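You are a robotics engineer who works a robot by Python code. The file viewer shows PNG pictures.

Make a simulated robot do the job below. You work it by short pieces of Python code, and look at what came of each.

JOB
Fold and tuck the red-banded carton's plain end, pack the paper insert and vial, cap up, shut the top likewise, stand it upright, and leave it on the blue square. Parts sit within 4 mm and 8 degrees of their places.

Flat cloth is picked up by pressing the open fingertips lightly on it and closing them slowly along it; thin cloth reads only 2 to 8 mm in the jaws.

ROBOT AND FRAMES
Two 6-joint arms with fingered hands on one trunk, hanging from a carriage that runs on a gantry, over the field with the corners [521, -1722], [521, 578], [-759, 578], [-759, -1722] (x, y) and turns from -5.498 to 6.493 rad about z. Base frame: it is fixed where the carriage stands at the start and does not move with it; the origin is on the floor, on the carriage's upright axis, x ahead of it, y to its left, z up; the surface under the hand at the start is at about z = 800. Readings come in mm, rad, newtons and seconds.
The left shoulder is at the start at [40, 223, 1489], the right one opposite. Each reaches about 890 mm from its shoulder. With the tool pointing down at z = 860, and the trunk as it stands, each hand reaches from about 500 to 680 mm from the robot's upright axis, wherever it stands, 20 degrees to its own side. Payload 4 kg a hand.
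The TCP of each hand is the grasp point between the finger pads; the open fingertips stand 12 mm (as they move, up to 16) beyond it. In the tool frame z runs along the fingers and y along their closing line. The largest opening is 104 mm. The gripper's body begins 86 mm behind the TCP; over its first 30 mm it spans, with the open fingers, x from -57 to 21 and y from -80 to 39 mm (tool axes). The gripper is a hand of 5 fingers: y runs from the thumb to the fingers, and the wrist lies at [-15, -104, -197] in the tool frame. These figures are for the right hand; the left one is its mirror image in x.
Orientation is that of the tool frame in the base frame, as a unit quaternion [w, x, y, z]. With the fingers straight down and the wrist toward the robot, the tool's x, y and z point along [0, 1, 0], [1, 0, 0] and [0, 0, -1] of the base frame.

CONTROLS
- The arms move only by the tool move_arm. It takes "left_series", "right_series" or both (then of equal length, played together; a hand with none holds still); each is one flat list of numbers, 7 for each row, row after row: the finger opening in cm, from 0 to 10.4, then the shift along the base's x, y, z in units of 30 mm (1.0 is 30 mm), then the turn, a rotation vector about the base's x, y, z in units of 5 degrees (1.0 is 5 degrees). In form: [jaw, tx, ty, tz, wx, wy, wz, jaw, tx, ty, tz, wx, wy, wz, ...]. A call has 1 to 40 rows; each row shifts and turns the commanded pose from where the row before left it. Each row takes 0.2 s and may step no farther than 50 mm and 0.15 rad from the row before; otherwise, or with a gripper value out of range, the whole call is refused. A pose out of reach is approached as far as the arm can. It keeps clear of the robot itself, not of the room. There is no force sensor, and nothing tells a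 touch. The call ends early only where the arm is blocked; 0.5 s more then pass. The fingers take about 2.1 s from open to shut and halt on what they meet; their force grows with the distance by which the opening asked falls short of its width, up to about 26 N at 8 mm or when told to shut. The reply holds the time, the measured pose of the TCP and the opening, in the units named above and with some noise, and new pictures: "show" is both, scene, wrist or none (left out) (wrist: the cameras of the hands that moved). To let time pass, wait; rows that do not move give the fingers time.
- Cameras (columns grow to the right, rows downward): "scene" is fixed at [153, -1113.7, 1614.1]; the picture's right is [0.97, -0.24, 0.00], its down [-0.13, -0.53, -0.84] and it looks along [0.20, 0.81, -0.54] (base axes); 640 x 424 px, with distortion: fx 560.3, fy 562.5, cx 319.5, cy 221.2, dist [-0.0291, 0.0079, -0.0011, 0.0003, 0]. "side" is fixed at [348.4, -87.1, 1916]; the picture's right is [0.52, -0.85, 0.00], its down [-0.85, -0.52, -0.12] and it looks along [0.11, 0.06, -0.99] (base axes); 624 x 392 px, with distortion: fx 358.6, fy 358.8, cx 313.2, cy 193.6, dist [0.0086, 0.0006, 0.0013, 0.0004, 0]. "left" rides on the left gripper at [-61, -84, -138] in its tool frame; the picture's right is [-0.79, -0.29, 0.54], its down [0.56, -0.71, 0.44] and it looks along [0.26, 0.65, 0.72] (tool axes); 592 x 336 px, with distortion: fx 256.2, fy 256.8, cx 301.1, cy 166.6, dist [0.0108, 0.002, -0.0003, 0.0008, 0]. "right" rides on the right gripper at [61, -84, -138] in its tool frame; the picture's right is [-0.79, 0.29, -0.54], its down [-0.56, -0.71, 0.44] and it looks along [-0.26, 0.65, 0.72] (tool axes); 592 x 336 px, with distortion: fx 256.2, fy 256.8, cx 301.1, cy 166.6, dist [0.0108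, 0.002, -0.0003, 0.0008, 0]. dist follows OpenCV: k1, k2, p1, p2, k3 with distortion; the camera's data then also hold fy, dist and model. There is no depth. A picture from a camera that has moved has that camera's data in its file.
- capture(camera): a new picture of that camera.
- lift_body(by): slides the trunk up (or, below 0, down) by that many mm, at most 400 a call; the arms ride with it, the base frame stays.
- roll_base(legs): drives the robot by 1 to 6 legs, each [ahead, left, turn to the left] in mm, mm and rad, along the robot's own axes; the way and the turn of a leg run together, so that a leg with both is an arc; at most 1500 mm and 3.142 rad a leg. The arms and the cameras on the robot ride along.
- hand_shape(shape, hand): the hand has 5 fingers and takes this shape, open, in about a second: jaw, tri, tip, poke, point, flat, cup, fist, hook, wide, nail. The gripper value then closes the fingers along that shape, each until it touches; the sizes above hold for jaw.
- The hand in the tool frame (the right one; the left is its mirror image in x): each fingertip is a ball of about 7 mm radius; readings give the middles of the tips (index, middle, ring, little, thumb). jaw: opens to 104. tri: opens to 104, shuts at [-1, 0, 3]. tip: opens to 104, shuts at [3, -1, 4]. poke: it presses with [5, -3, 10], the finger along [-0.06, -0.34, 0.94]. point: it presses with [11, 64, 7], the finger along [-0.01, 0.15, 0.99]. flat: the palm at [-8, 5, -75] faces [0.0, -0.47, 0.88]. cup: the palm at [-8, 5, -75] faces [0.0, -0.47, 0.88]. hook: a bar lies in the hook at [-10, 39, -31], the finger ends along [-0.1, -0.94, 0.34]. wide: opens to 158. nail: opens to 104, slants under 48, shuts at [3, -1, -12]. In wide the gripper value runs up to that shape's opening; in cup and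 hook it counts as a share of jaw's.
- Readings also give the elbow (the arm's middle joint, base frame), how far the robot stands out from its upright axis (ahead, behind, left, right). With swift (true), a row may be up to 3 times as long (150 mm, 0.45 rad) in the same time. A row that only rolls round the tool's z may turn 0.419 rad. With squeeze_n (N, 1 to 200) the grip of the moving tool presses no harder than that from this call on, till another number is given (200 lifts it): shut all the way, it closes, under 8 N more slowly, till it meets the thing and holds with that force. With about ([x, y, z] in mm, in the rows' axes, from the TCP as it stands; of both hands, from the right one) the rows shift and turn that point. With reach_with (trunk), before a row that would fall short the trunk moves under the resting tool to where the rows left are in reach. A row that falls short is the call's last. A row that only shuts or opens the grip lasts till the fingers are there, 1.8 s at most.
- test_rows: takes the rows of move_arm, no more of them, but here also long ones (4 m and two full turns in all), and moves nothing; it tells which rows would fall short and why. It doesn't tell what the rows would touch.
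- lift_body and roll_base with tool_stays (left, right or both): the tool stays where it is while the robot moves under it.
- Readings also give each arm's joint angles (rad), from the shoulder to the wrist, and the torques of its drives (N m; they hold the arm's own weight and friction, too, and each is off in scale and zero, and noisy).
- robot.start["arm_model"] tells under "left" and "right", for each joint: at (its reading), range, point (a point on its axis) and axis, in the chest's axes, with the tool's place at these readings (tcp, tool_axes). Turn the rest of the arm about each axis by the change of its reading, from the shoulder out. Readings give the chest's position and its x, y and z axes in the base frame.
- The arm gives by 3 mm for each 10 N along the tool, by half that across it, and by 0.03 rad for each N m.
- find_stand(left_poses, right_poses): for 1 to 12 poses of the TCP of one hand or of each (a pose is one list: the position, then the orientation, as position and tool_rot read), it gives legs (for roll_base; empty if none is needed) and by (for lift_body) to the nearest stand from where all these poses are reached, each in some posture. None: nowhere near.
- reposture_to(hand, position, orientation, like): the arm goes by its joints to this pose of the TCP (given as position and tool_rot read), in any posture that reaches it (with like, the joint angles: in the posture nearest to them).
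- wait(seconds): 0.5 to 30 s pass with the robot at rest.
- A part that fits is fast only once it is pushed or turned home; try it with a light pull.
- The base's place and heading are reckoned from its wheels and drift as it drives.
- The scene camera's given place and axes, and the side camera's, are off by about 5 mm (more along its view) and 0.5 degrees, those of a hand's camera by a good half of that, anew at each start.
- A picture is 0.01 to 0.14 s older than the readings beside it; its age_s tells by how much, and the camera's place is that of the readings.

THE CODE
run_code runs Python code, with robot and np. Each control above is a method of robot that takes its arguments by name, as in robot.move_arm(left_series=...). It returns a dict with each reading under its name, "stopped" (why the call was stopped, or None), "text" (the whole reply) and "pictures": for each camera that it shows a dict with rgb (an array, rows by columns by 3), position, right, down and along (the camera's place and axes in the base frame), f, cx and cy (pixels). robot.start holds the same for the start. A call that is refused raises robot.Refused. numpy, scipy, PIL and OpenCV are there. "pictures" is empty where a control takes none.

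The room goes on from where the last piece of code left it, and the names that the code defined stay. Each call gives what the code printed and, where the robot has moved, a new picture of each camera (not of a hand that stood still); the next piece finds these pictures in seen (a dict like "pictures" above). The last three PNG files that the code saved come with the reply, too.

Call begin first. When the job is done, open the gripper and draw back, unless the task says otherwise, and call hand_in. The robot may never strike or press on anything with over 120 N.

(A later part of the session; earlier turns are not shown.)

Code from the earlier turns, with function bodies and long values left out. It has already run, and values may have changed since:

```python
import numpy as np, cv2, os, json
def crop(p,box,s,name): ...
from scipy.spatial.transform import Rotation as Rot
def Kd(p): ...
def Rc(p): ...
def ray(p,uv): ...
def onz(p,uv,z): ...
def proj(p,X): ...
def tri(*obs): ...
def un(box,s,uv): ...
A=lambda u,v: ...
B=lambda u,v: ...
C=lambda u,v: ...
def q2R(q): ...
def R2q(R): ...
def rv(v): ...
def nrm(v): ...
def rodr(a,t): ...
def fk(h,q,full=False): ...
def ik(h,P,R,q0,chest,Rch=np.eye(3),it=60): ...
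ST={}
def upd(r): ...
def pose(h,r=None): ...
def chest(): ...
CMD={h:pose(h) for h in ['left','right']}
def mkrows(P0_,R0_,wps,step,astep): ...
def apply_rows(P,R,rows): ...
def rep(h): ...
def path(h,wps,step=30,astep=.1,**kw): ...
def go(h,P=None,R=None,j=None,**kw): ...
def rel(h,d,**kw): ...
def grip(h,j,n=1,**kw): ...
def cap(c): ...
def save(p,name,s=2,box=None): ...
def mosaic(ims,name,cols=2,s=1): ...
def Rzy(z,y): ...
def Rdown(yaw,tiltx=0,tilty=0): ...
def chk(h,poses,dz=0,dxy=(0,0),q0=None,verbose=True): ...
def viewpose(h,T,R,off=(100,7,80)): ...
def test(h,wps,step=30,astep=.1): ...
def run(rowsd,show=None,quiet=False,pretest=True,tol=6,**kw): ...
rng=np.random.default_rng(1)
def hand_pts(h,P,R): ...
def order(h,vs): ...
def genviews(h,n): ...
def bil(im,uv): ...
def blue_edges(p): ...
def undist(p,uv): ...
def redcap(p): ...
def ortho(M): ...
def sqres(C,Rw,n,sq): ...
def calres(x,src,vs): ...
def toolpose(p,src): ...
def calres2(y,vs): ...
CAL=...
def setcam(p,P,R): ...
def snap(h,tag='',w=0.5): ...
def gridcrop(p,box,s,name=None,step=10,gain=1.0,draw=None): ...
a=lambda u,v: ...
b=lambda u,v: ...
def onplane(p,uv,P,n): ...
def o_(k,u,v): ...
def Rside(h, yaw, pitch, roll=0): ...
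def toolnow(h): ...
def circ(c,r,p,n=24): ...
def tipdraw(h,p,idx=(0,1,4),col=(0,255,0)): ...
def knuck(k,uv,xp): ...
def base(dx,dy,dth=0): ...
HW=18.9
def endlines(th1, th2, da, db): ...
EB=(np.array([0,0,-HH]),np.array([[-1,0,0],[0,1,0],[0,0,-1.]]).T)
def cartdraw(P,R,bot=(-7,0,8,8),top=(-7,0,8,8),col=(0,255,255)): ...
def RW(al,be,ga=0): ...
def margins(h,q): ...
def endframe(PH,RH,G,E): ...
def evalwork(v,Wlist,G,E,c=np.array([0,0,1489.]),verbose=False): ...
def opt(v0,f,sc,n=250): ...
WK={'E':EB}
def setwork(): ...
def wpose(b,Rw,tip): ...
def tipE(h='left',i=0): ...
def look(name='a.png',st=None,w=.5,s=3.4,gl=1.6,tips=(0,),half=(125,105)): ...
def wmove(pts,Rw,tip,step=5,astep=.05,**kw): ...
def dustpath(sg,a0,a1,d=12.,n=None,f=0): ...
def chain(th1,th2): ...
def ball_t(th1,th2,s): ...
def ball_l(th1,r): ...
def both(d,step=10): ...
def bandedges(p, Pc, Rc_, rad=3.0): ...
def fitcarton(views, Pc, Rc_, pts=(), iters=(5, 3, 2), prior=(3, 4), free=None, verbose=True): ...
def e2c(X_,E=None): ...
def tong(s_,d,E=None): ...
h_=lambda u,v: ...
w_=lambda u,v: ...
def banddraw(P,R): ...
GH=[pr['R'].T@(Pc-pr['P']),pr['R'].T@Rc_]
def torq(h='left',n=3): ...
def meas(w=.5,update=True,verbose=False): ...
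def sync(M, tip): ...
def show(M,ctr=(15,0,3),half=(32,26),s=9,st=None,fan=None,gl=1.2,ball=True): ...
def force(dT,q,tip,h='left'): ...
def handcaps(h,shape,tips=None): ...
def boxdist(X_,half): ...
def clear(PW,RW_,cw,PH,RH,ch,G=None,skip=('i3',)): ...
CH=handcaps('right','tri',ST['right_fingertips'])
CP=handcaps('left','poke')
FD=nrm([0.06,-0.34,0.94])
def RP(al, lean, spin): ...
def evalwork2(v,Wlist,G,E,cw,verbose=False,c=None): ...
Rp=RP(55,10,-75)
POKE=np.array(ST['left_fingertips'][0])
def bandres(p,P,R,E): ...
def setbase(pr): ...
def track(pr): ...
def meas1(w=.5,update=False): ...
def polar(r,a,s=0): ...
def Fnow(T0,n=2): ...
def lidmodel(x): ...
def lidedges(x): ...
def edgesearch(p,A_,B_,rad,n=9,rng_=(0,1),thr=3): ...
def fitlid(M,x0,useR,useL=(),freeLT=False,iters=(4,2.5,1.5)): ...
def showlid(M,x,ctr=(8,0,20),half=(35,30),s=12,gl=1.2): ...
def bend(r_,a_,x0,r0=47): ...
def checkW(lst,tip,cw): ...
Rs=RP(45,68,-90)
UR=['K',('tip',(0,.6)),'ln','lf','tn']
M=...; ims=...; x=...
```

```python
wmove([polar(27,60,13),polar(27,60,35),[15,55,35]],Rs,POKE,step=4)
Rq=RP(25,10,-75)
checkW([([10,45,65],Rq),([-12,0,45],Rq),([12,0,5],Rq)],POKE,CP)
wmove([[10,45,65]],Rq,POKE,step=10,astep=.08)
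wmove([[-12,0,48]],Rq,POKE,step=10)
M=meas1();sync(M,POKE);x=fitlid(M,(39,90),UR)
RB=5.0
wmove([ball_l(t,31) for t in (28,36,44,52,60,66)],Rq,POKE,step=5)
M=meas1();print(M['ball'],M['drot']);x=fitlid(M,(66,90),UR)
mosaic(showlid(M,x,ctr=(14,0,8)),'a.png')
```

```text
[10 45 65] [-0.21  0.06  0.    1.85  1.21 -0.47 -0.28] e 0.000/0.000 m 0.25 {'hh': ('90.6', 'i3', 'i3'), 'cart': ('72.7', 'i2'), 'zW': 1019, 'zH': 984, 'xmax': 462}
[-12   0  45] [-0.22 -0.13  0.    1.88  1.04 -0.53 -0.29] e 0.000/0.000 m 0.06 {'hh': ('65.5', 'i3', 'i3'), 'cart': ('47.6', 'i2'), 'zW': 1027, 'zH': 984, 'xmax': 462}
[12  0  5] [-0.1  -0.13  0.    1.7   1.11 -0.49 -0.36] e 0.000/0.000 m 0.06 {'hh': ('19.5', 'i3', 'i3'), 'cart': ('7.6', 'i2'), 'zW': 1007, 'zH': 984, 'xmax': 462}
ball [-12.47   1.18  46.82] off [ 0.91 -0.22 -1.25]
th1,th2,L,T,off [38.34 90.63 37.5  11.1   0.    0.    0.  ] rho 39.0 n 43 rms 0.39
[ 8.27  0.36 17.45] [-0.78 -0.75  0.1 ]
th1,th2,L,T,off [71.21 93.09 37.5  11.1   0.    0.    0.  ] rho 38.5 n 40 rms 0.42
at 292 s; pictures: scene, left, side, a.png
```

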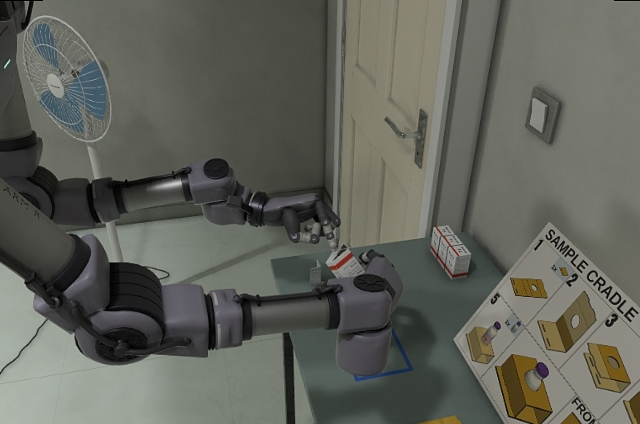

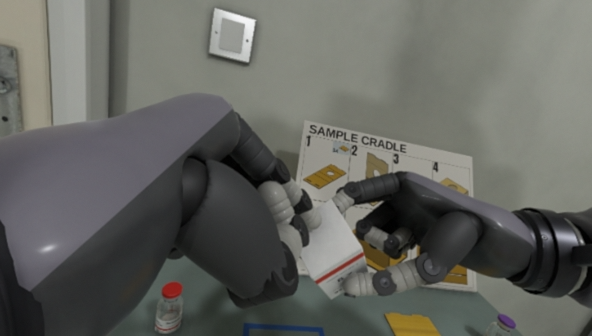

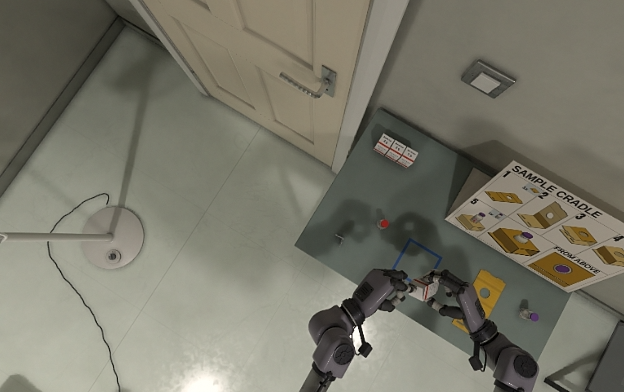

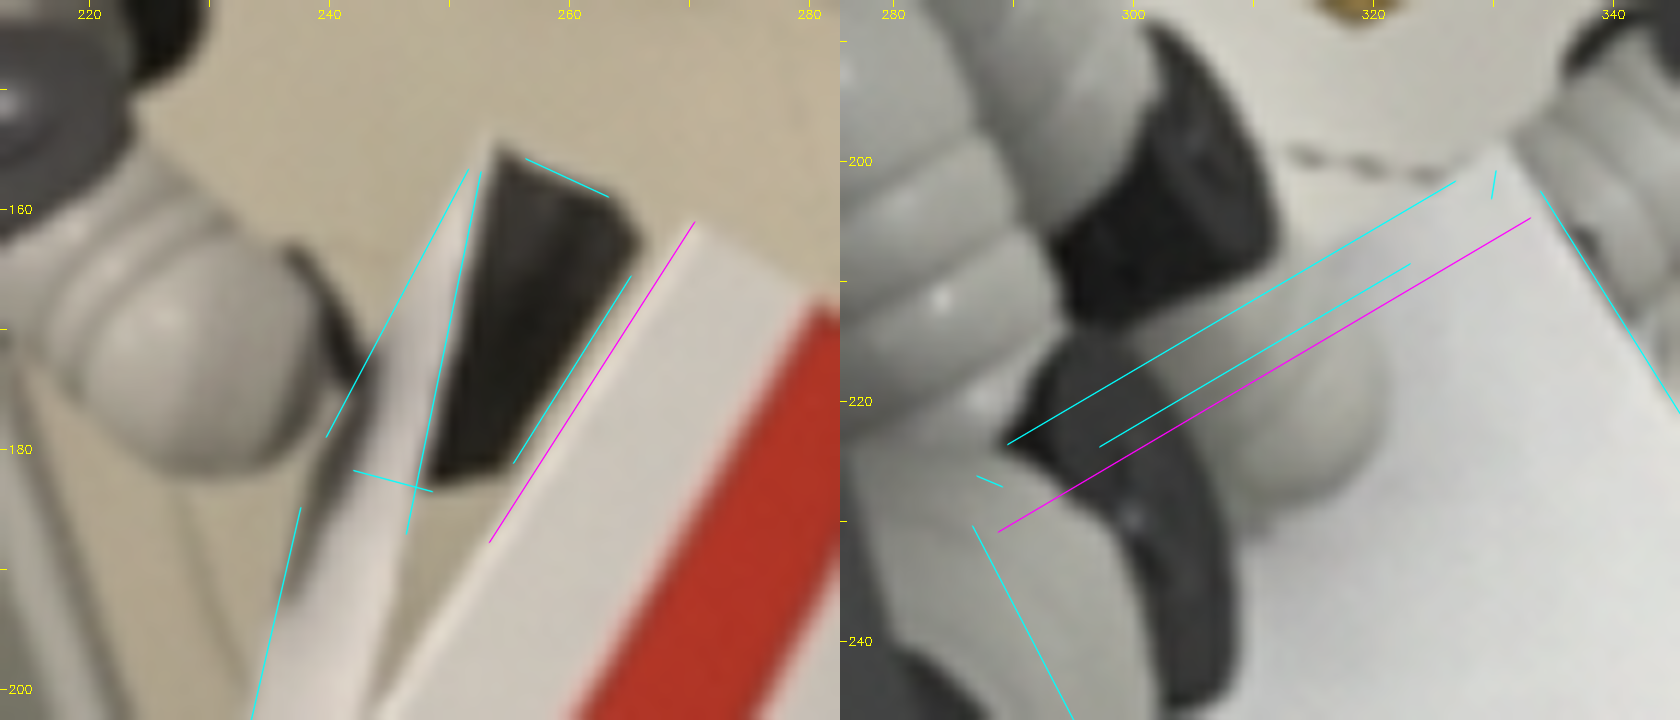

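```python
T0=torq();ims=[]
for t in (68,70,72,74):
    wmove([ball_l(t,31)],Rq,POKE,step=1)
    F=Fnow(T0,1);M=meas1(w=0);print(t,'F',F,M['ball'],M['drot']);x=fitlid(M,(x[0]+1,x[1]),['K','ln','lf','tn'],iters=(2.5,1.5))
    ims+=showlid(M,x,ctr=(14,0,4),half=(25,25),s=12)[:1]
    if np.linalg.norm(F)>2 or np.abs(M['drot']).max()>2.5:break
mosaic(ims,'a.png',2)
```

```text
68 F [-0.17 -0.11 -0.06] [ 9.36  0.54 18.09] [-1.09 -0.65 -0.  ]
th1,th2,L,T,off [72.86 95.33 37.5  11.1   0.    0.    0.  ] rho 38.1 n 30 rms 0.61
70 F [ 0.71 -0.49 -2.37] [ 7.65  0.46 17.03] [-0.35 -0.12  0.1 ]
th1,th2,L,T,off [73.56 95.04 37.5  11.1   0.    0.    0.  ] rho 38.2 n 33 rms 0.75
at 296 s; pictures: scene, side, a.png
```

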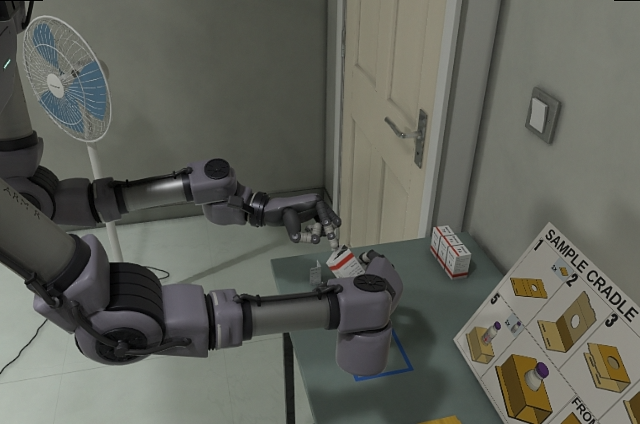

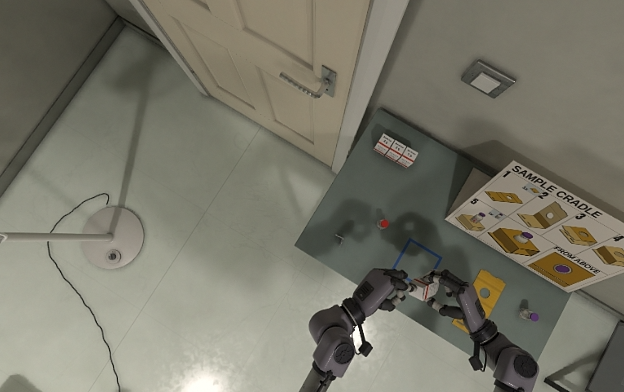

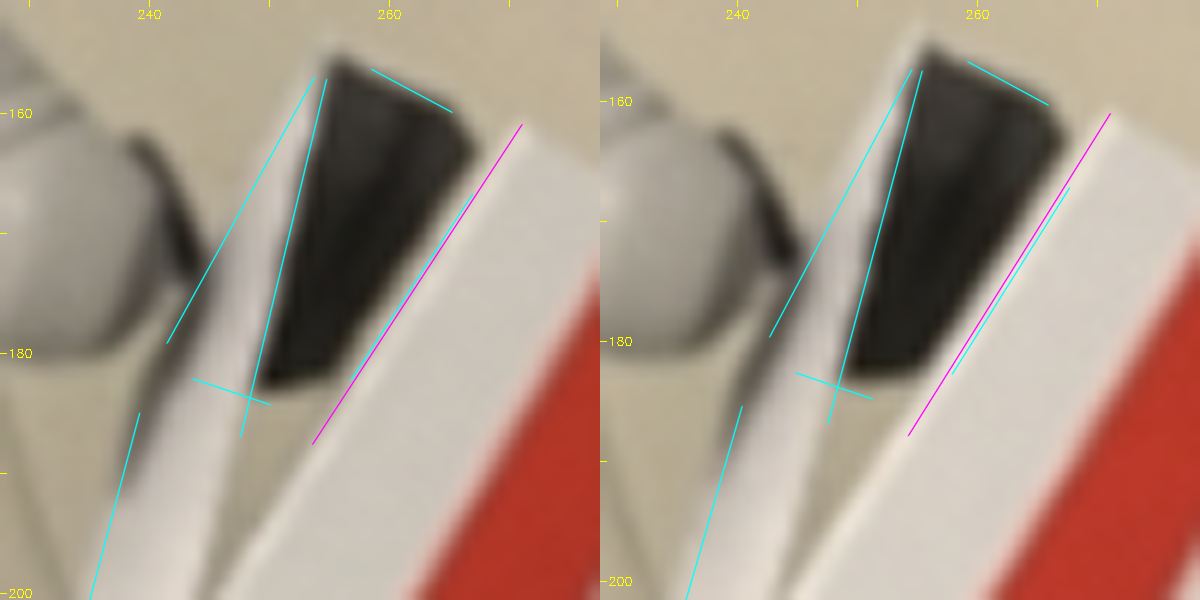

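```python
wmove([ball_l(62,31),[12,0,32],[35,5,28]],Rq,POKE,step=5)
wmove([[38,5,18]],Rp,POKE,step=5,astep=.08)
wmove([[33,5,8.5]],Rp,POKE,step=4)
M=meas1();sync(M,POKE);UT=['K','ln','lf','tn']
x=fitlid(M,(73,95),UT,iters=(2.5,1.5));t20=x[1]
wmove([[29,5,7]],Rp,POKE,step=1.5);ims=[]
for f_ in np.arange(26,21,-.35):
    wmove([[f_,5,7+(26-f_)*.15]],Rp,POKE,step=1)
    M=meas1();print('%.2f'%f_,M['ball'],M['drot'],end=' ');x=fitlid(M,x[:2],UT,iters=(2,1.5))
    if x[1]>t20+2.6 or np.abs(M['drot']).max()>2.5:break
mosaic(showlid(M,x,ctr=(16,0,6),half=(30,28),s=12),'a.png',2)
```

```text
ball [32.8   5.36  9.99] off [ 1.14 -0.44 -2.83]
th1,th2,L,T,off [71.78 97.8  37.5  11.1   0.    0.    0.  ] rho 37.6 n 34 rms 0.42
26.00 [26.34  5.74  7.39] [-0.9  -0.77 -0.07] th1,th2,L,T,off [71.8 96.5 37.5 11.1  0.   0.   0. ] rho 37.9 n 34 rms 0.41
25.65 [25.55  4.37  6.81] [-0.05 -0.88 -0.23] th1,th2,L,T,off [71.9  96.34 37.5  11.1   0.    0.    0.  ] rho 37.9 n 33 rms 0.39
25.30 [25.48  4.46  6.83] [-0.05 -0.83 -0.07] th1,th2,L,T,off [71.86 95.91 37.5  11.1   0.    0.    0.  ] rho 38.0 n 33 rms 0.40
24.95 [25.4   4.4   6.87] [-0.09 -0.83 -0.21] th1,th2,L,T,off [71.86 95.75 37.5  11.1   0.    0.    0.  ] rho 38.0 n 33 rms 0.37
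24.60 [24.8   5.25  7.27] [-0.09 -0.87 -0.09] th1,th2,L,T,off [71.9  96.04 37.5  11.1   0.    0.    0.  ] rho 38.0 n 34 rms 0.41
24.25 [24.72  5.23  7.28] [-0.09 -0.88 -0.09] th1,th2,L,T,off [71.88 95.73 37.5  11.1   0.    0.    0.  ] rho 38.0 n 34 rms 0.40
23.90 [23.61  4.93  7.09] [-0.11 -0.87 -0.11] th1,th2,L,T,off [71.82 97.35 37.5  11.1   0.    0.    0.  ] rho 37.7 n 34 rms 0.41
23.55 [23.53  4.99  7.16] [-0.09 -0.83  0.05] th1,th2,L,T,off [71.76 97.62 37.5  11.1   0.    0.    0.  ] rho 37.7 n 34 rms 0.43
23.20 [23.43  5.18  7.15] [-0.08 -0.9  -0.34] th1,th2,L,T,off [71.87 97.58 37.5  11.1   0.    0.    0.  ] rho 37.7 n 34 rms 0.41
22.85 [23.31  5.24  7.24] [-0.01 -0.86  0.  ] th1,th2,L,T,off [71.78 96.3  37.5  11.1   0.    0.    0.  ] rho 37.9 n 34 rms 0.43
22.50 [23.17  5.01  7.17] [-0.06 -0.83 -0.11] th1,th2,L,T,off [71.83 96.37 37.5  11.1   0.    0.    0.  ] rho 37.9 n 33 rms 0.41
22.15 [21.98  5.14  7.22] [-0.37 -1.11 -0.17] th1,th2,L,T,off [ 71.43 104.23  37.5   11.1    0.     0.     0.  ] rho 36.4 n 34 rms 0.42
at 314 s; pictures: scene, left, side, a.png
```

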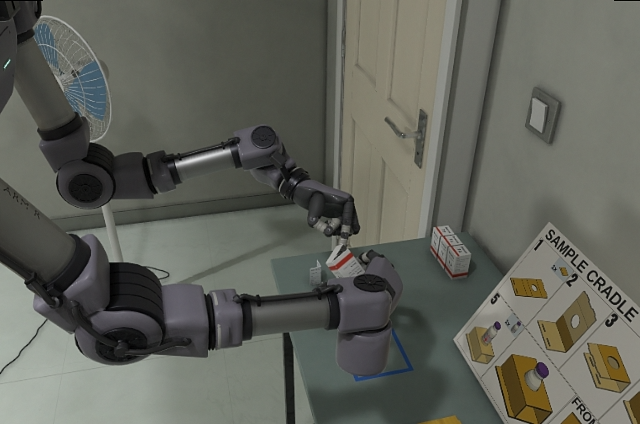

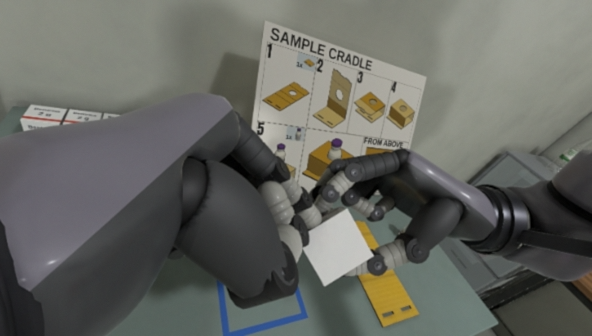

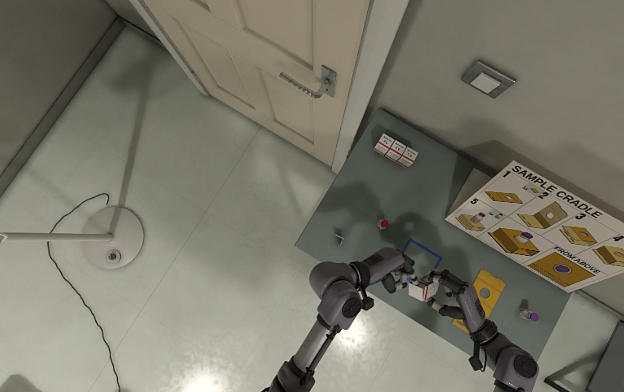

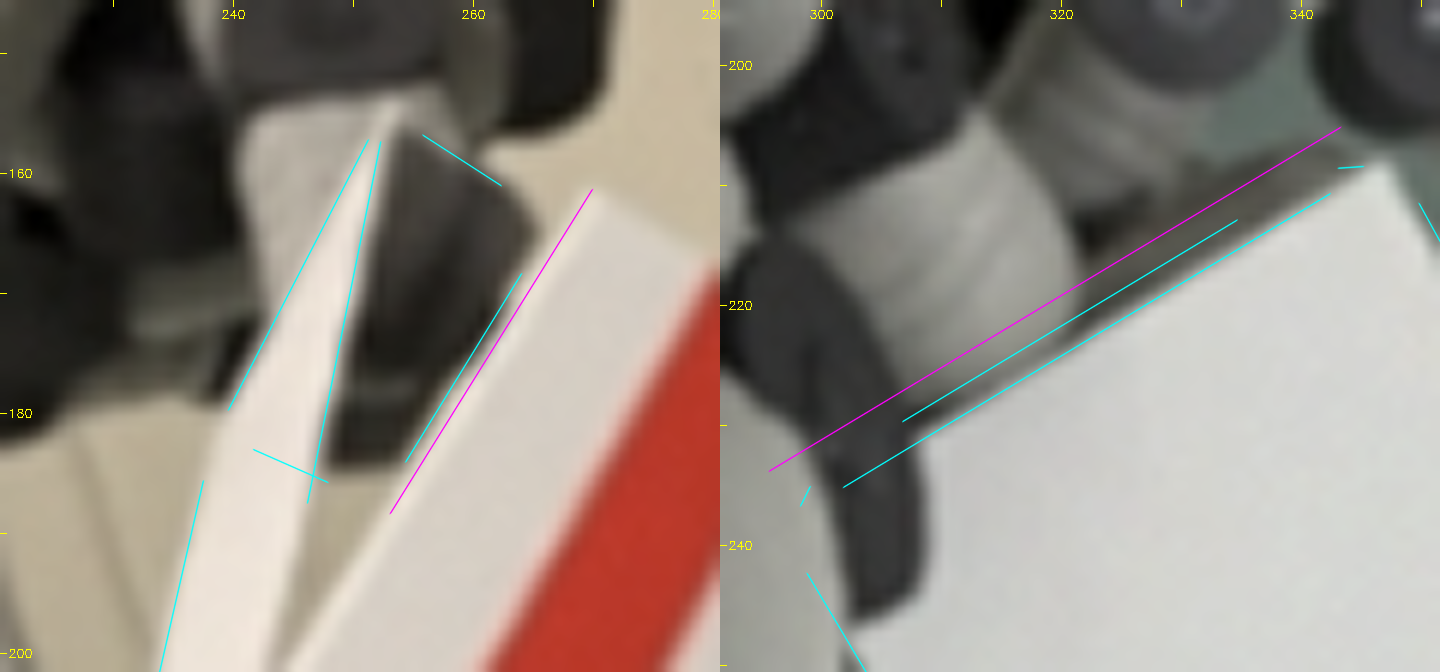

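```python
wmove([[30,5,9],[33,3,26]],Rp,POKE,step=4)
Rq=RP(40,10,-75)
wmove([[12,0,30]],Rq,POKE,step=5,astep=.08)
M=meas1();sync(M,POKE);x=fitlid(M,(72,103),UT,iters=(2.5,1.5))
RB=6.5
wmove([ball_l(66,31)],Rq,POKE,step=3)
T0=torq();ims=[]
for t in (71,74,77,80):
    wmove([ball_l(t,31)],Rq,POKE,step=1.5)
    F=Fnow(T0,1);M=meas1(w=0);print(t,'F',F,M['ball'],M['drot']);x=fitlid(M,(x[0]+1.5,x[1]),['K','lf','tn'],iters=(3,1.5))
    ims+=showlid(M,x,ctr=(14,0,4),half=(25,25),s=12)[:1]
    if np.linalg.norm(F)>2 or np.abs(M['drot']).max()>2.5:break
mosaic(ims,'a.png',2)
```

```text
ball [12.4  -0.22 29.24] off [ 0.88 -1.2  -2.04]
th1,th2,L,T,off [ 71.45 103.24  37.5   11.1    0.     0.     0.  ] rho 36.6 n 34 rms 0.43
71 F [-0.01 -0.44 -1.5 ] [ 8.05 -0.52 17.02] [ 0.72 -0.78  0.09]
th1,th2,L,T,off [ 74.17 103.65  37.5   11.1    0.     0.     0.  ] rho 36.5 n 22 rms 0.64
74 F [ 0.55 -0.6  -4.03] [ 8.08  0.53 16.97] [ 1.62 -0.25 -0.03]
th1,th2,L,T,off [ 74.96 106.06  37.5   11.1    0.     0.     0.  ] rho 36.0 n 19 rms 0.69
at 323 s; pictures: scene, left, side, a.png
```

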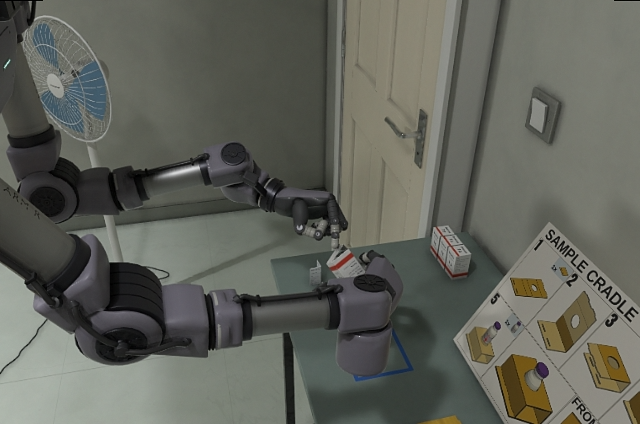

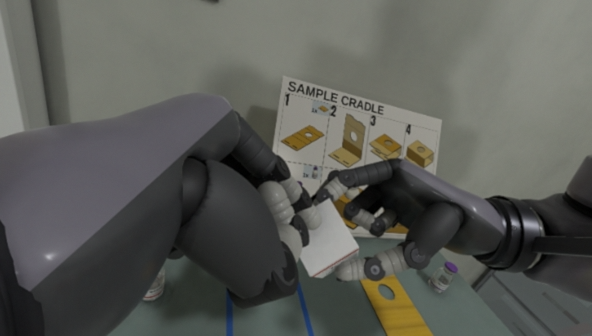

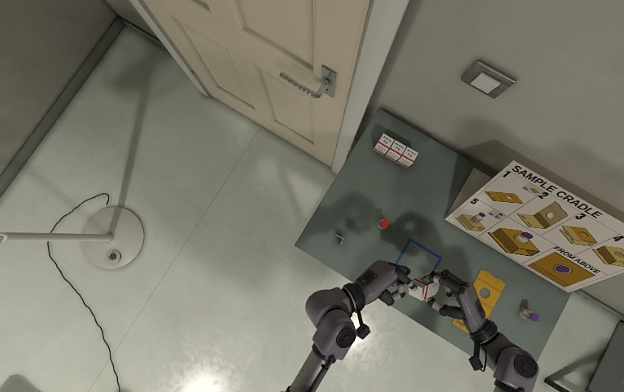

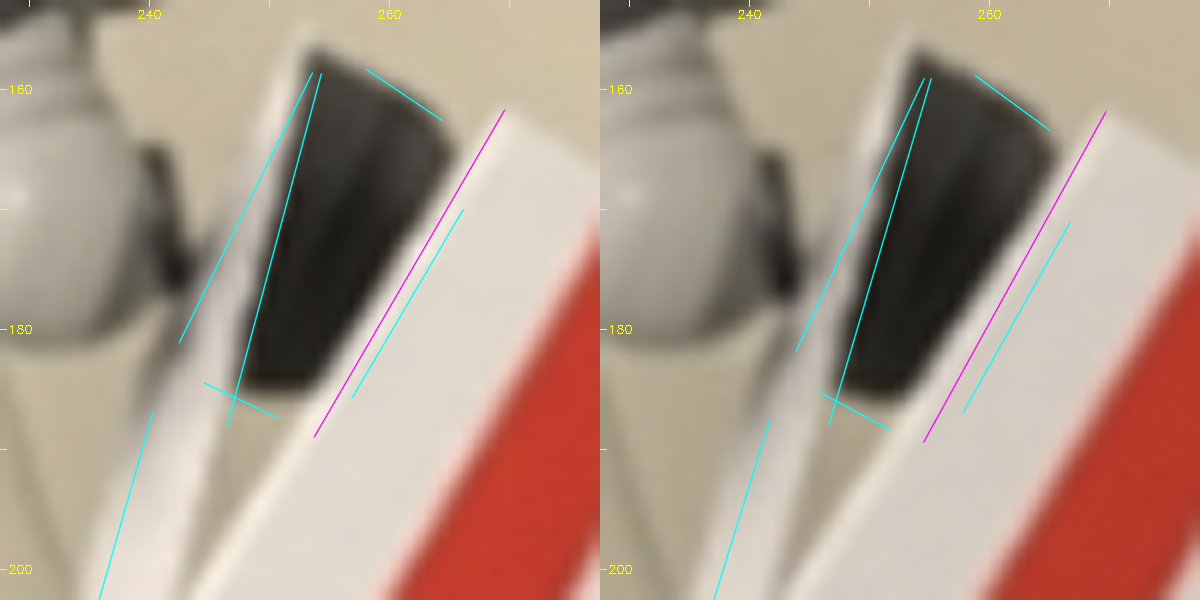

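```python
wmove([ball_l(62,31),[14,0,35],[25,20,55]],Rq,POKE,step=5)
def campose(h,C,Tg,imgdir,up):
    # tool pose so that the camera at C sees target Tg at normalised image direction imgdir; 'up' fixes the roll (world dir toward image top)
    d=nrm(np.array(Tg)-C);v=nrm([imgdir[0],imgdir[1],1.]);upc=np.array([0,-1.,0])
    def fr(a,b): b=nrm(b-a*(a@b));return np.array([a,b,np.cross(a,b)]).T
    Rw_=fr(d,np.array(up,float))@fr(v,upc).T;R=Rw_@CAL[h][1].T
    return C-R@CAL[h][0],R
def findview(cE,tE,cw,n=300,G=None,h='left',minclear=15,dirs=((.15,.7),(-.45,.3))):
    C=WK['P']+WK['R']@np.array(cE,float);Tg=WK['P']+WK['R']@np.array(tE,float);c,Rch=chest();best=[]
    for k in range(n):
        P,R=campose(h,C,Tg,(rng.uniform(*dirs[0]),rng.uniform(*dirs[1])),rng.normal(size=3))
        cl=clear(P,R,cw,*CMD['right'],CH,GH,skip=())
        if cl['hh'][0]<minclear or cl['cart'][0]<minclear+10 or cl['zW']<885 or cl['xmax']>590:continue
        q,e,m=ik(h,P,R,ST[h+'_joint angles'],c,Rch,it=25)
        if e<1e-3:best.append((min(margins(h,q),.3)-.05*Rot.from_matrix(R@CMD[h][1].T).magnitude(),P,R,q))
    best.sort(key=lambda a:-a[0]);print(len(best),best[0][0] if best else None,best[0][3] if best else None)
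    return best[0][1:3] if best else None
def pathclear(wps,cw,n=10):
    P0_,R0_=CMD['left'];worst=(99,)
    for P1,R1 in wps:
        w=Rot.from_matrix(R1@R0_.T).as_rotvec()
        for t in np.linspace(0,1,n):
            cl=clear(P0_+(P1-P0_)*t,rv(w*t)@R0_,cw,*CMD['right'],CH,GH,skip=())
            m=min(cl['hh'][0],cl['cart'][0]-12,cl['zW']-870)
            if m<worst[0]:worst=(m,cl)
        P0_,R0_=P1,R1
    return worst
for cE in [(25,110,45),(40,90,70),(60,40,100),(22,60,100)]:
    v_=findview(cE,(17,5,2),CP)
    if v_:print(cE,pathclear([v_],CP))
```

```text
47 0.2157527702582981 [ 0.58  0.1   0.    0.68  1.97 -1.24 -2.52]
(25, 110, 45) (np.float64(19.5), {'hh': (np.float64(44.0), 'i3', 'i3'), 'cart': (np.float64(31.5), 'i3'), 'zW': 1039, 'zH': 984, 'xmax': 462})
85 0.23197919029945385 [ 0.63  0.1   0.    0.67  1.81 -1.18 -2.07]
(40, 90, 70) (np.float64(19.4), {'hh': (np.float64(42.7), 'i3', 'i3'), 'cart': (np.float64(31.4), 'i3'), 'zW': 1039, 'zH': 984, 'xmax': 462})
163 0.28347702870405406 [ 0.47  0.03  0.    0.97  1.17 -0.92 -0.48]
(60, 40, 100) (np.float64(6.5), {'hh': (np.float64(39.2), 'i3', 'i3'), 'cart': (np.float64(18.5), 'i3'), 'zW': 1011, 'zH': 984, 'xmax': 462})
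173 0.2933488066918425 [ 0.34  0.05  0.    1.06  1.44 -0.75 -0.6 ]
(22, 60, 100) (np.float64(5.800000000000001), {'hh': (np.float64(40.8), 'i3', 'i3'), 'cart': (np.float64(17.8), 'i3'), 'zW': 1007, 'zH': 984, 'xmax': 462})
at 326 s; pictures: scene, left, side
```

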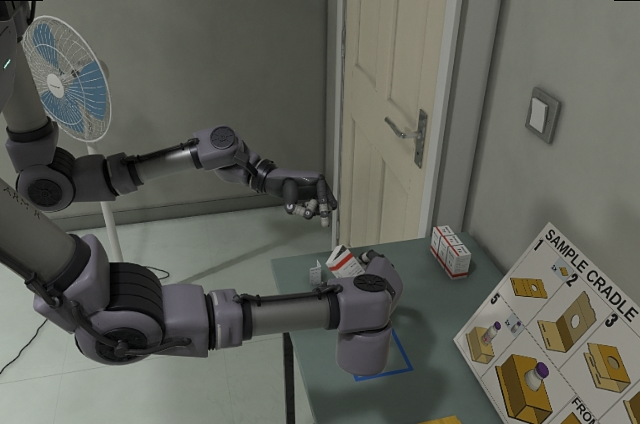

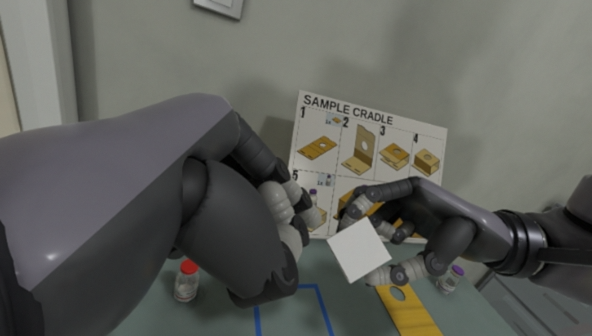

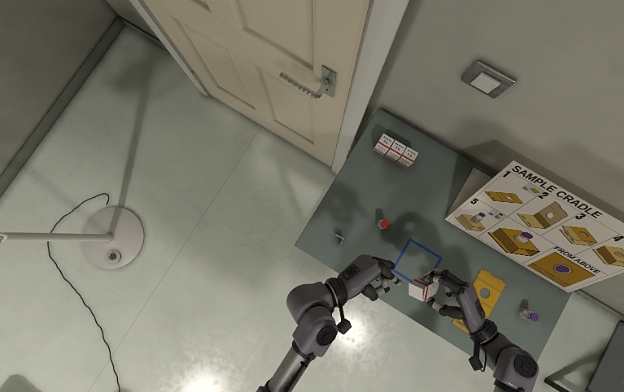

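```python
def goview(cE,tE,cw=None,**kw):
    cw=cw or CP
    v_=findview(cE,tE,cw,**kw);out=WK['R']@nrm([0.2,.7,.7])*35
    wps=[(CMD['left'][0]+out,CMD['left'][1]),(v_[0]+out,v_[1]),v_]
    w=pathclear(wps,cw);print(w)
    if w[0]<8: raise RuntimeError('tight')
    path('left',wps,step=15,astep=.09,quiet=True)
goview((22,95,38),(17,10,3))
M=meas(update=False,verbose=True)
pl=M['pl'];u=proj(pl,M['Pe']+M['of']+M['Re']@[8,15,0])[0]
gridcrop(pl,(u[0]-90,u[1]-70,u[0]+90,u[1]+70),7,'a.png',gain=1.3)
```

```text
42 0.2126973481760146 [ 0.51  0.08  0.    0.82  2.   -1.17 -2.57]
(np.float64(34.9), {'hh': (np.float64(71.0), 'i3', 'i3'), 'cart': (np.float64(46.9), 'i3'), 'zW': 1036, 'zH': 984, 'xmax': 462})
fit d [ 0.73  0.44 -0.1  -1.92 -1.32  0.02] offs [-0.58  2.39  0.17] extra [] n [50, 18] rms 0.16
at 332 s; pictures: scene, left, side, a.png
```

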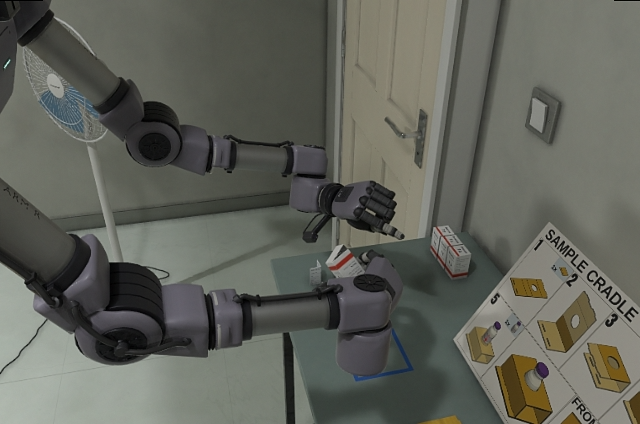

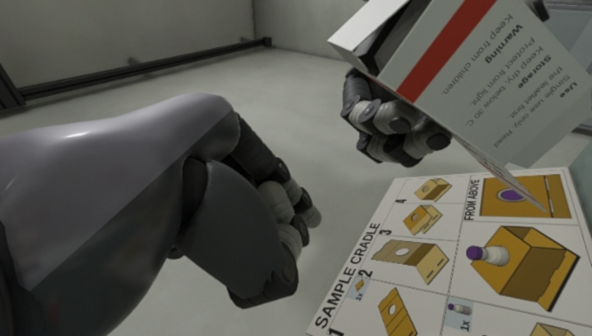

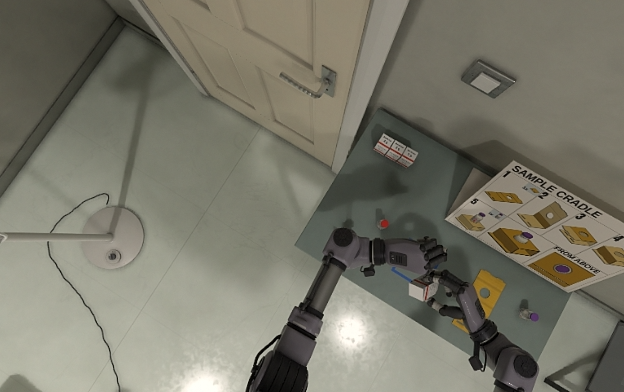

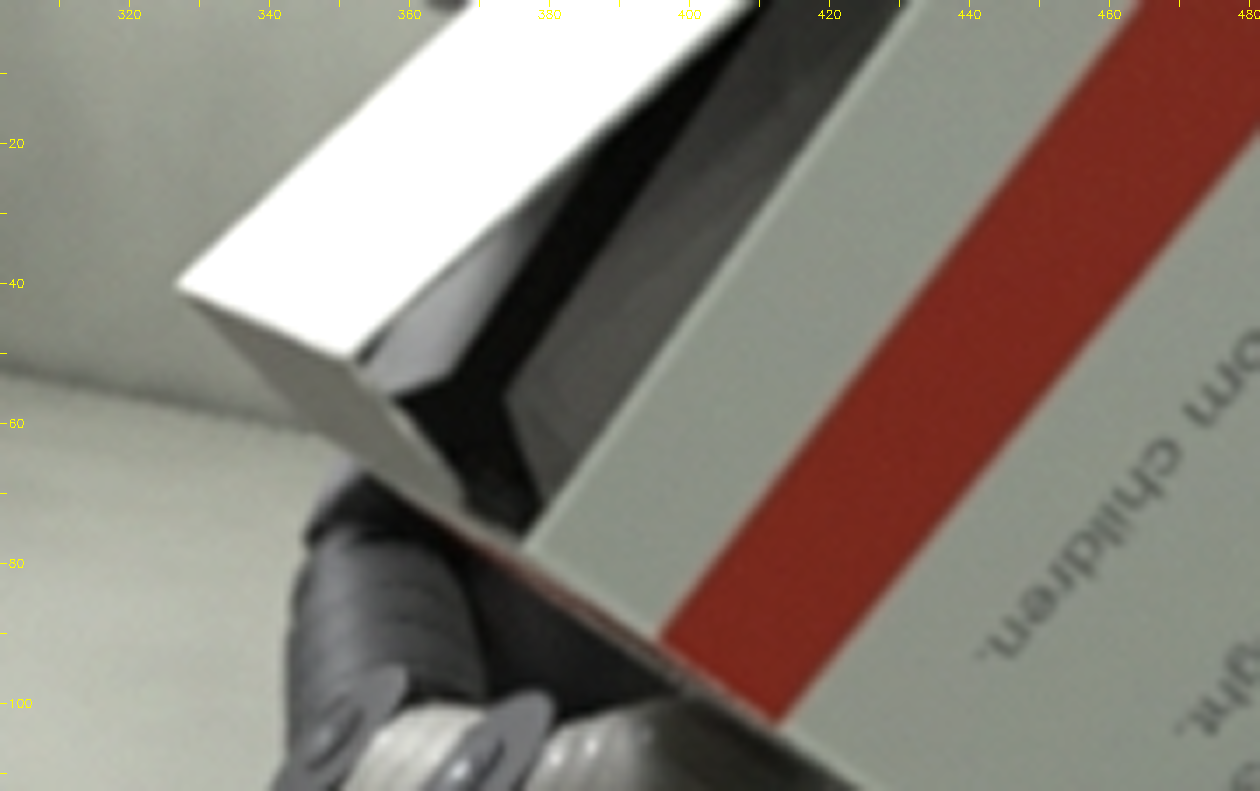

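```python
bx=(int(u[0]-90),max(0,int(u[1]-70)));print(bx)
w_=lambda a,b_:un(bx,7,(a,b_))
pts=[(1,e2c([HW,HW,0]),w_(522,548)),(1,tong(-HW,0),w_(175,287)),(1,tong(HW,0),w_(353,358))]
(P1,R1),of,ex=fitcarton([M['pr'],pl],M['Pc'],M['Rc'],pts,free=[72,100,37.3])
M.update(Pe=P1+R1@EB[0],Re=R1@EB[1],of=of[0])
x=fitlid(M,(72,100),['K','ln','lf','tn'],['K','tf',('lf',(.6,1)),('ln',(.6,1)),'tn'],freeLT=True)
ims=showlid(M,x,ctr=(14,10,5),half=(40,35),s=11,gl=1.4);mosaic(ims,'a.png')
```

```text
(302, 0)
fit d [-0.02 -0.01  0.01  0.03  0.01 -0.3 ] offs [-0.66  1.13  0.18] extra [ 73.   -28.9   37.31] n [50, 18] rms 0.16
th1,th2,L,T,off [ 71.94 100.01  37.34  11.41   0.39  -0.03  -0.17] rho 37.1 n 77 rms 0.29
at 332 s; pictures: a.png
```

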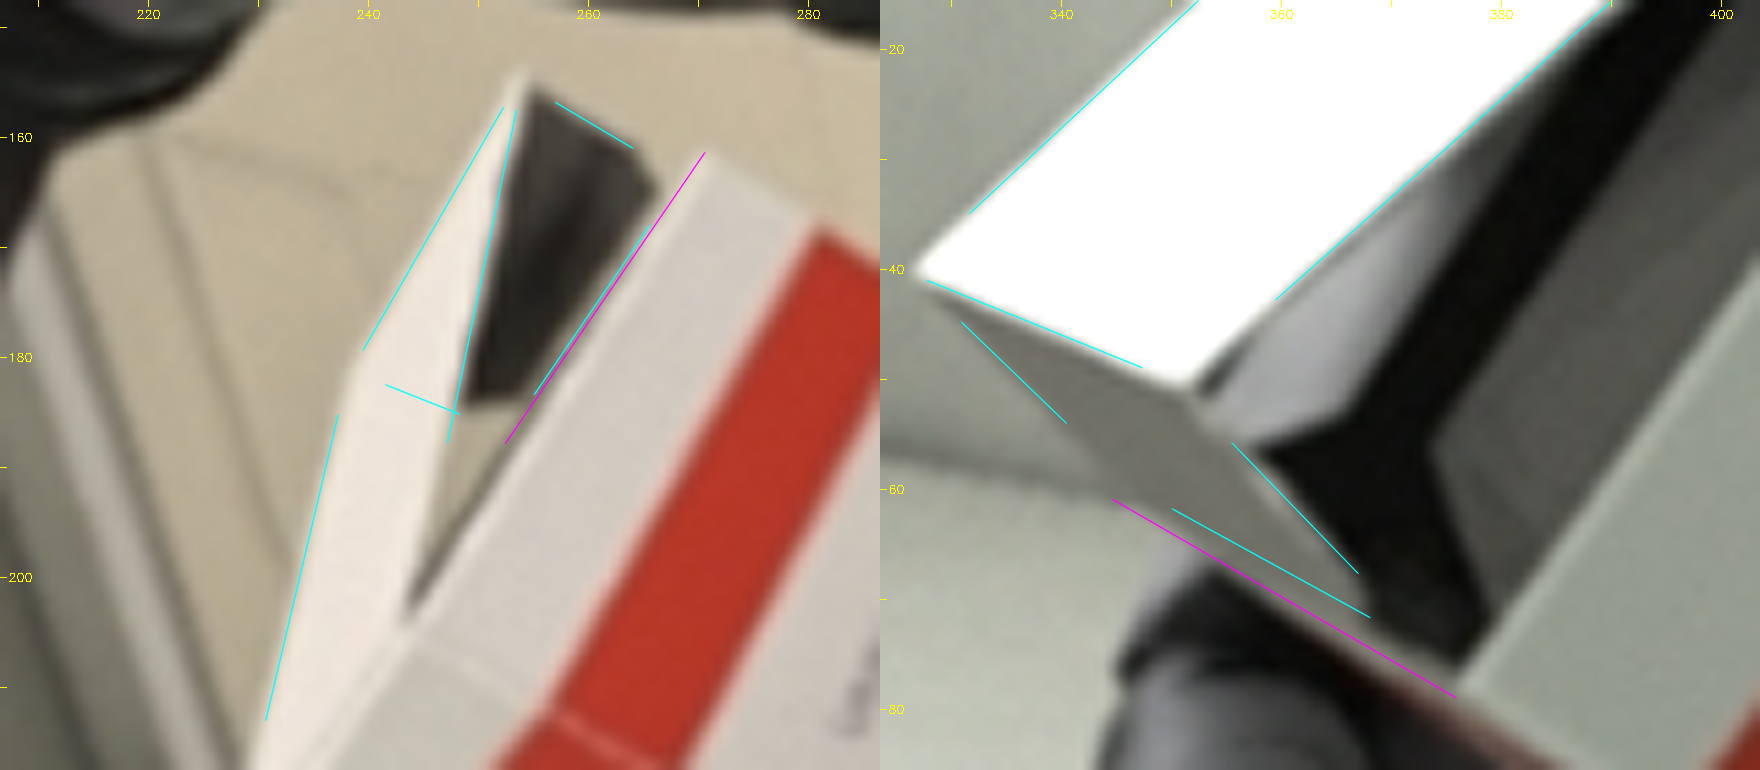

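```python
LID=37.35;TON=11.4
def leaveview(bE,R_,tip,cw=None):
    out=WK['R']@nrm([0.2,.7,.7])*35;w1=wpose(bE,R_,tip)
    wps=[(CMD['left'][0]+out,CMD['left'][1]),(w1[0]+out,w1[1]),w1]
    w=pathclear(wps,cw or CP);print(w)
    if w[0]<5: raise RuntimeError('tight')
    path('left',wps,step=15,astep=.09,quiet=True)
leaveview([45,10,35],Rp,POKE)
wmove([[33,5,8.5]],Rp,POKE,step=5)
M=meas1();sync(M,POKE)
x=fitlid(M,(72,103),UT,iters=(2.5,1.5));t20=x[1]
wmove([[26,5,7]],Rp,POKE,step=1.5)
for f_ in (22.2,21.4,20.8,20.2):
    wmove([[f_,5,7.3]],Rp,POKE,step=1)
    M=meas1();print('%.2f'%f_,M['ball'],M['drot'],end=' ');x=fitlid(M,x[:2],UT,iters=(2,1.5))
    if x[1]>t20+3.5 or np.abs(M['drot']).max()>2.5:break
mosaic(showlid(M,x,ctr=(16,0,6),half=(30,28),s=12),'a.png',2)
```

```text
(np.float64(24.0), {'hh': (np.float64(52.9), 'i3', 'i3'), 'cart': (np.float64(36.0), 'i3'), 'zW': 1031, 'zH': 984, 'xmax': 462})
ball [33.67  4.59  6.63] off [ 0.73 -0.28 -0.33]
th1,th2,L,T,off [ 71.59 103.22  37.35  11.4    0.     0.     0.  ] rho 36.5 n 35 rms 0.34
22.20 [22.73  4.72  7.86] [-0.72 -1.46  0.05] th1,th2,L,T,off [ 71.09 103.91  37.35  11.4    0.     0.     0.  ] rho 36.3 n 33 rms 0.40
21.40 [21.78  4.44  7.92] [-0.59 -0.36 -0.07] th1,th2,L,T,off [ 70.86 105.89  37.35  11.4    0.     0.     0.  ] rho 35.9 n 32 rms 0.53
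20.80 [21.48  4.55  7.72] [ 0.38 -1.34 -0.13] th1,th2,L,T,off [ 70.56 104.64  37.35  11.4    0.     0.     0.  ] rho 36.2 n 30 rms 0.57
20.20 [21.19  4.94  7.25] [-0.39 -1.62  0.04] th1,th2,L,T,off [ 71.13 104.1   37.35  11.4    0.     0.     0.  ] rho 36.3 n 31 rms 0.57
at 346 s; pictures: scene, left, side, a.png
```

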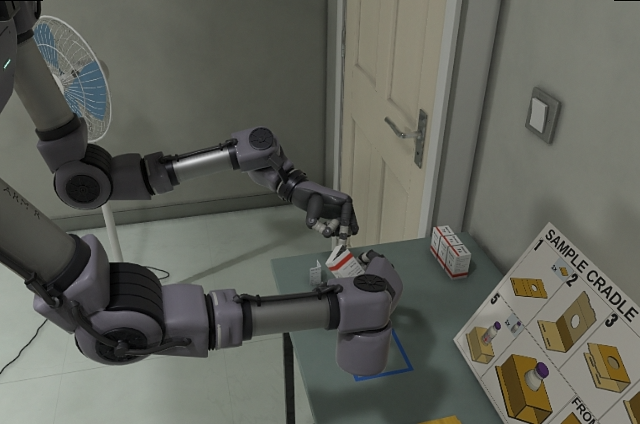

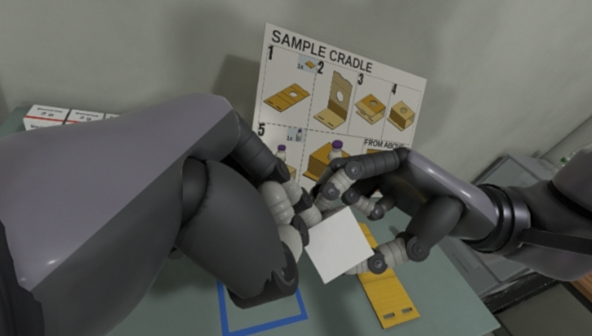

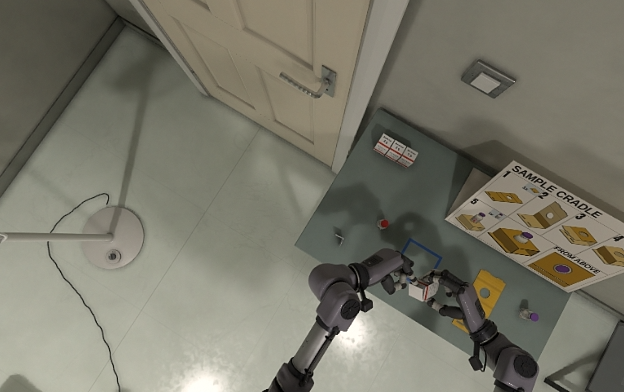

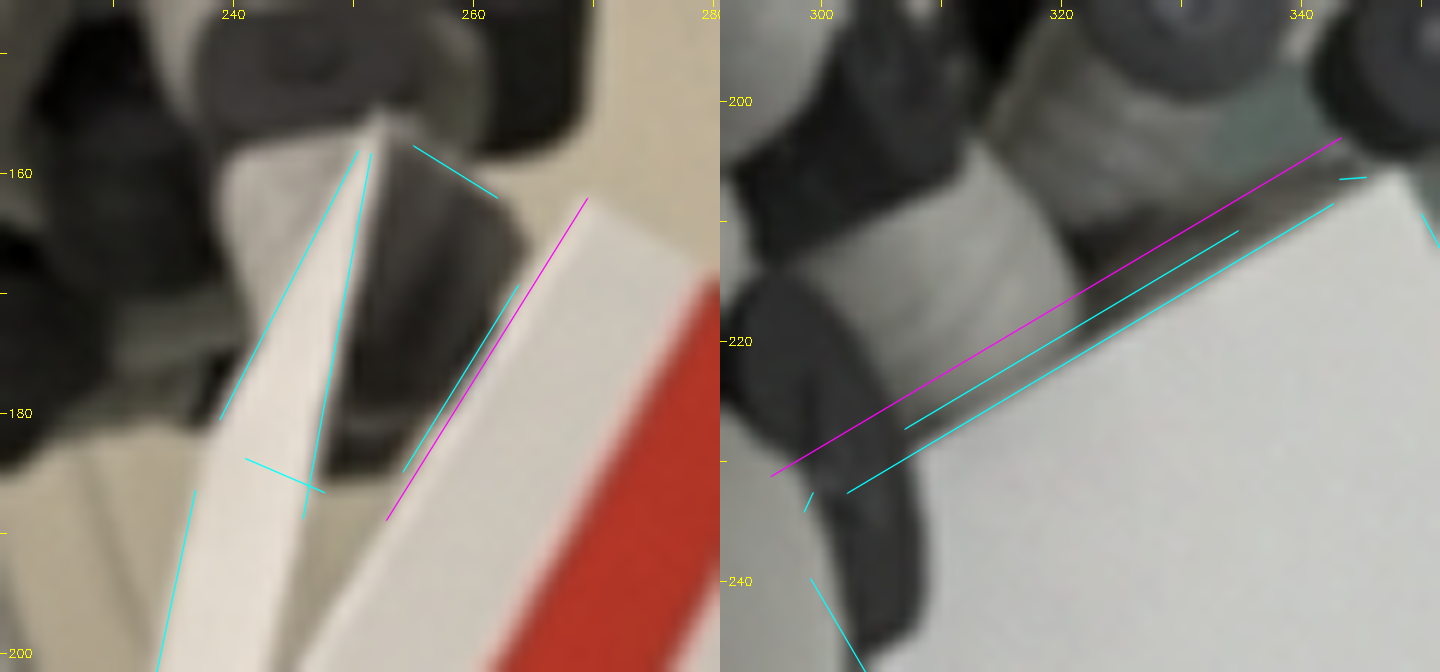

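```python
wmove([polar(41,79,5),polar(40.8,75,5),polar(40.6,70,5),polar(40.4,66,5)],Rp,POKE,step=2)
M=meas1();print(M['ball'],M['drot'],M['dp']);x=fitlid(M,(58,104),UT,iters=(6,3,1.5))
i1=showlid(M,x,ctr=(12,0,12),half=(30,28),s=12)
wmove([polar(50,66,5),polar(70,62,10)],Rp,POKE,step=5)
M=meas1();print(M['ball'],M['drot'],M['dp']);x=fitlid(M,x[:2],UR,['K',('tip',(.4,1)),'ln','lf','tn','tf'])
mosaic(i1+showlid(M,x,ctr=(12,0,12),half=(30,28),s=12),'a.png',2)
```

```text
[18.6   5.84 16.64] [-0.01 -1.52  0.04] [0.93 0.27 0.09]
th1,th2,L,T,off [55.01 89.72 37.35 11.4   0.    0.    0.  ] rho 39.1 n 31 rms 0.48
[42.65  9.9  33.07] [-0.43 -0.96  0.14] [ 0.8   0.23 -0.06]
th1,th2,L,T,off [ 54.53 102.32  37.35  11.4    0.63  -0.23  -0.53] rho 36.7 n 97 rms 0.29
at 351 s; pictures: scene, left, side, a.png
```

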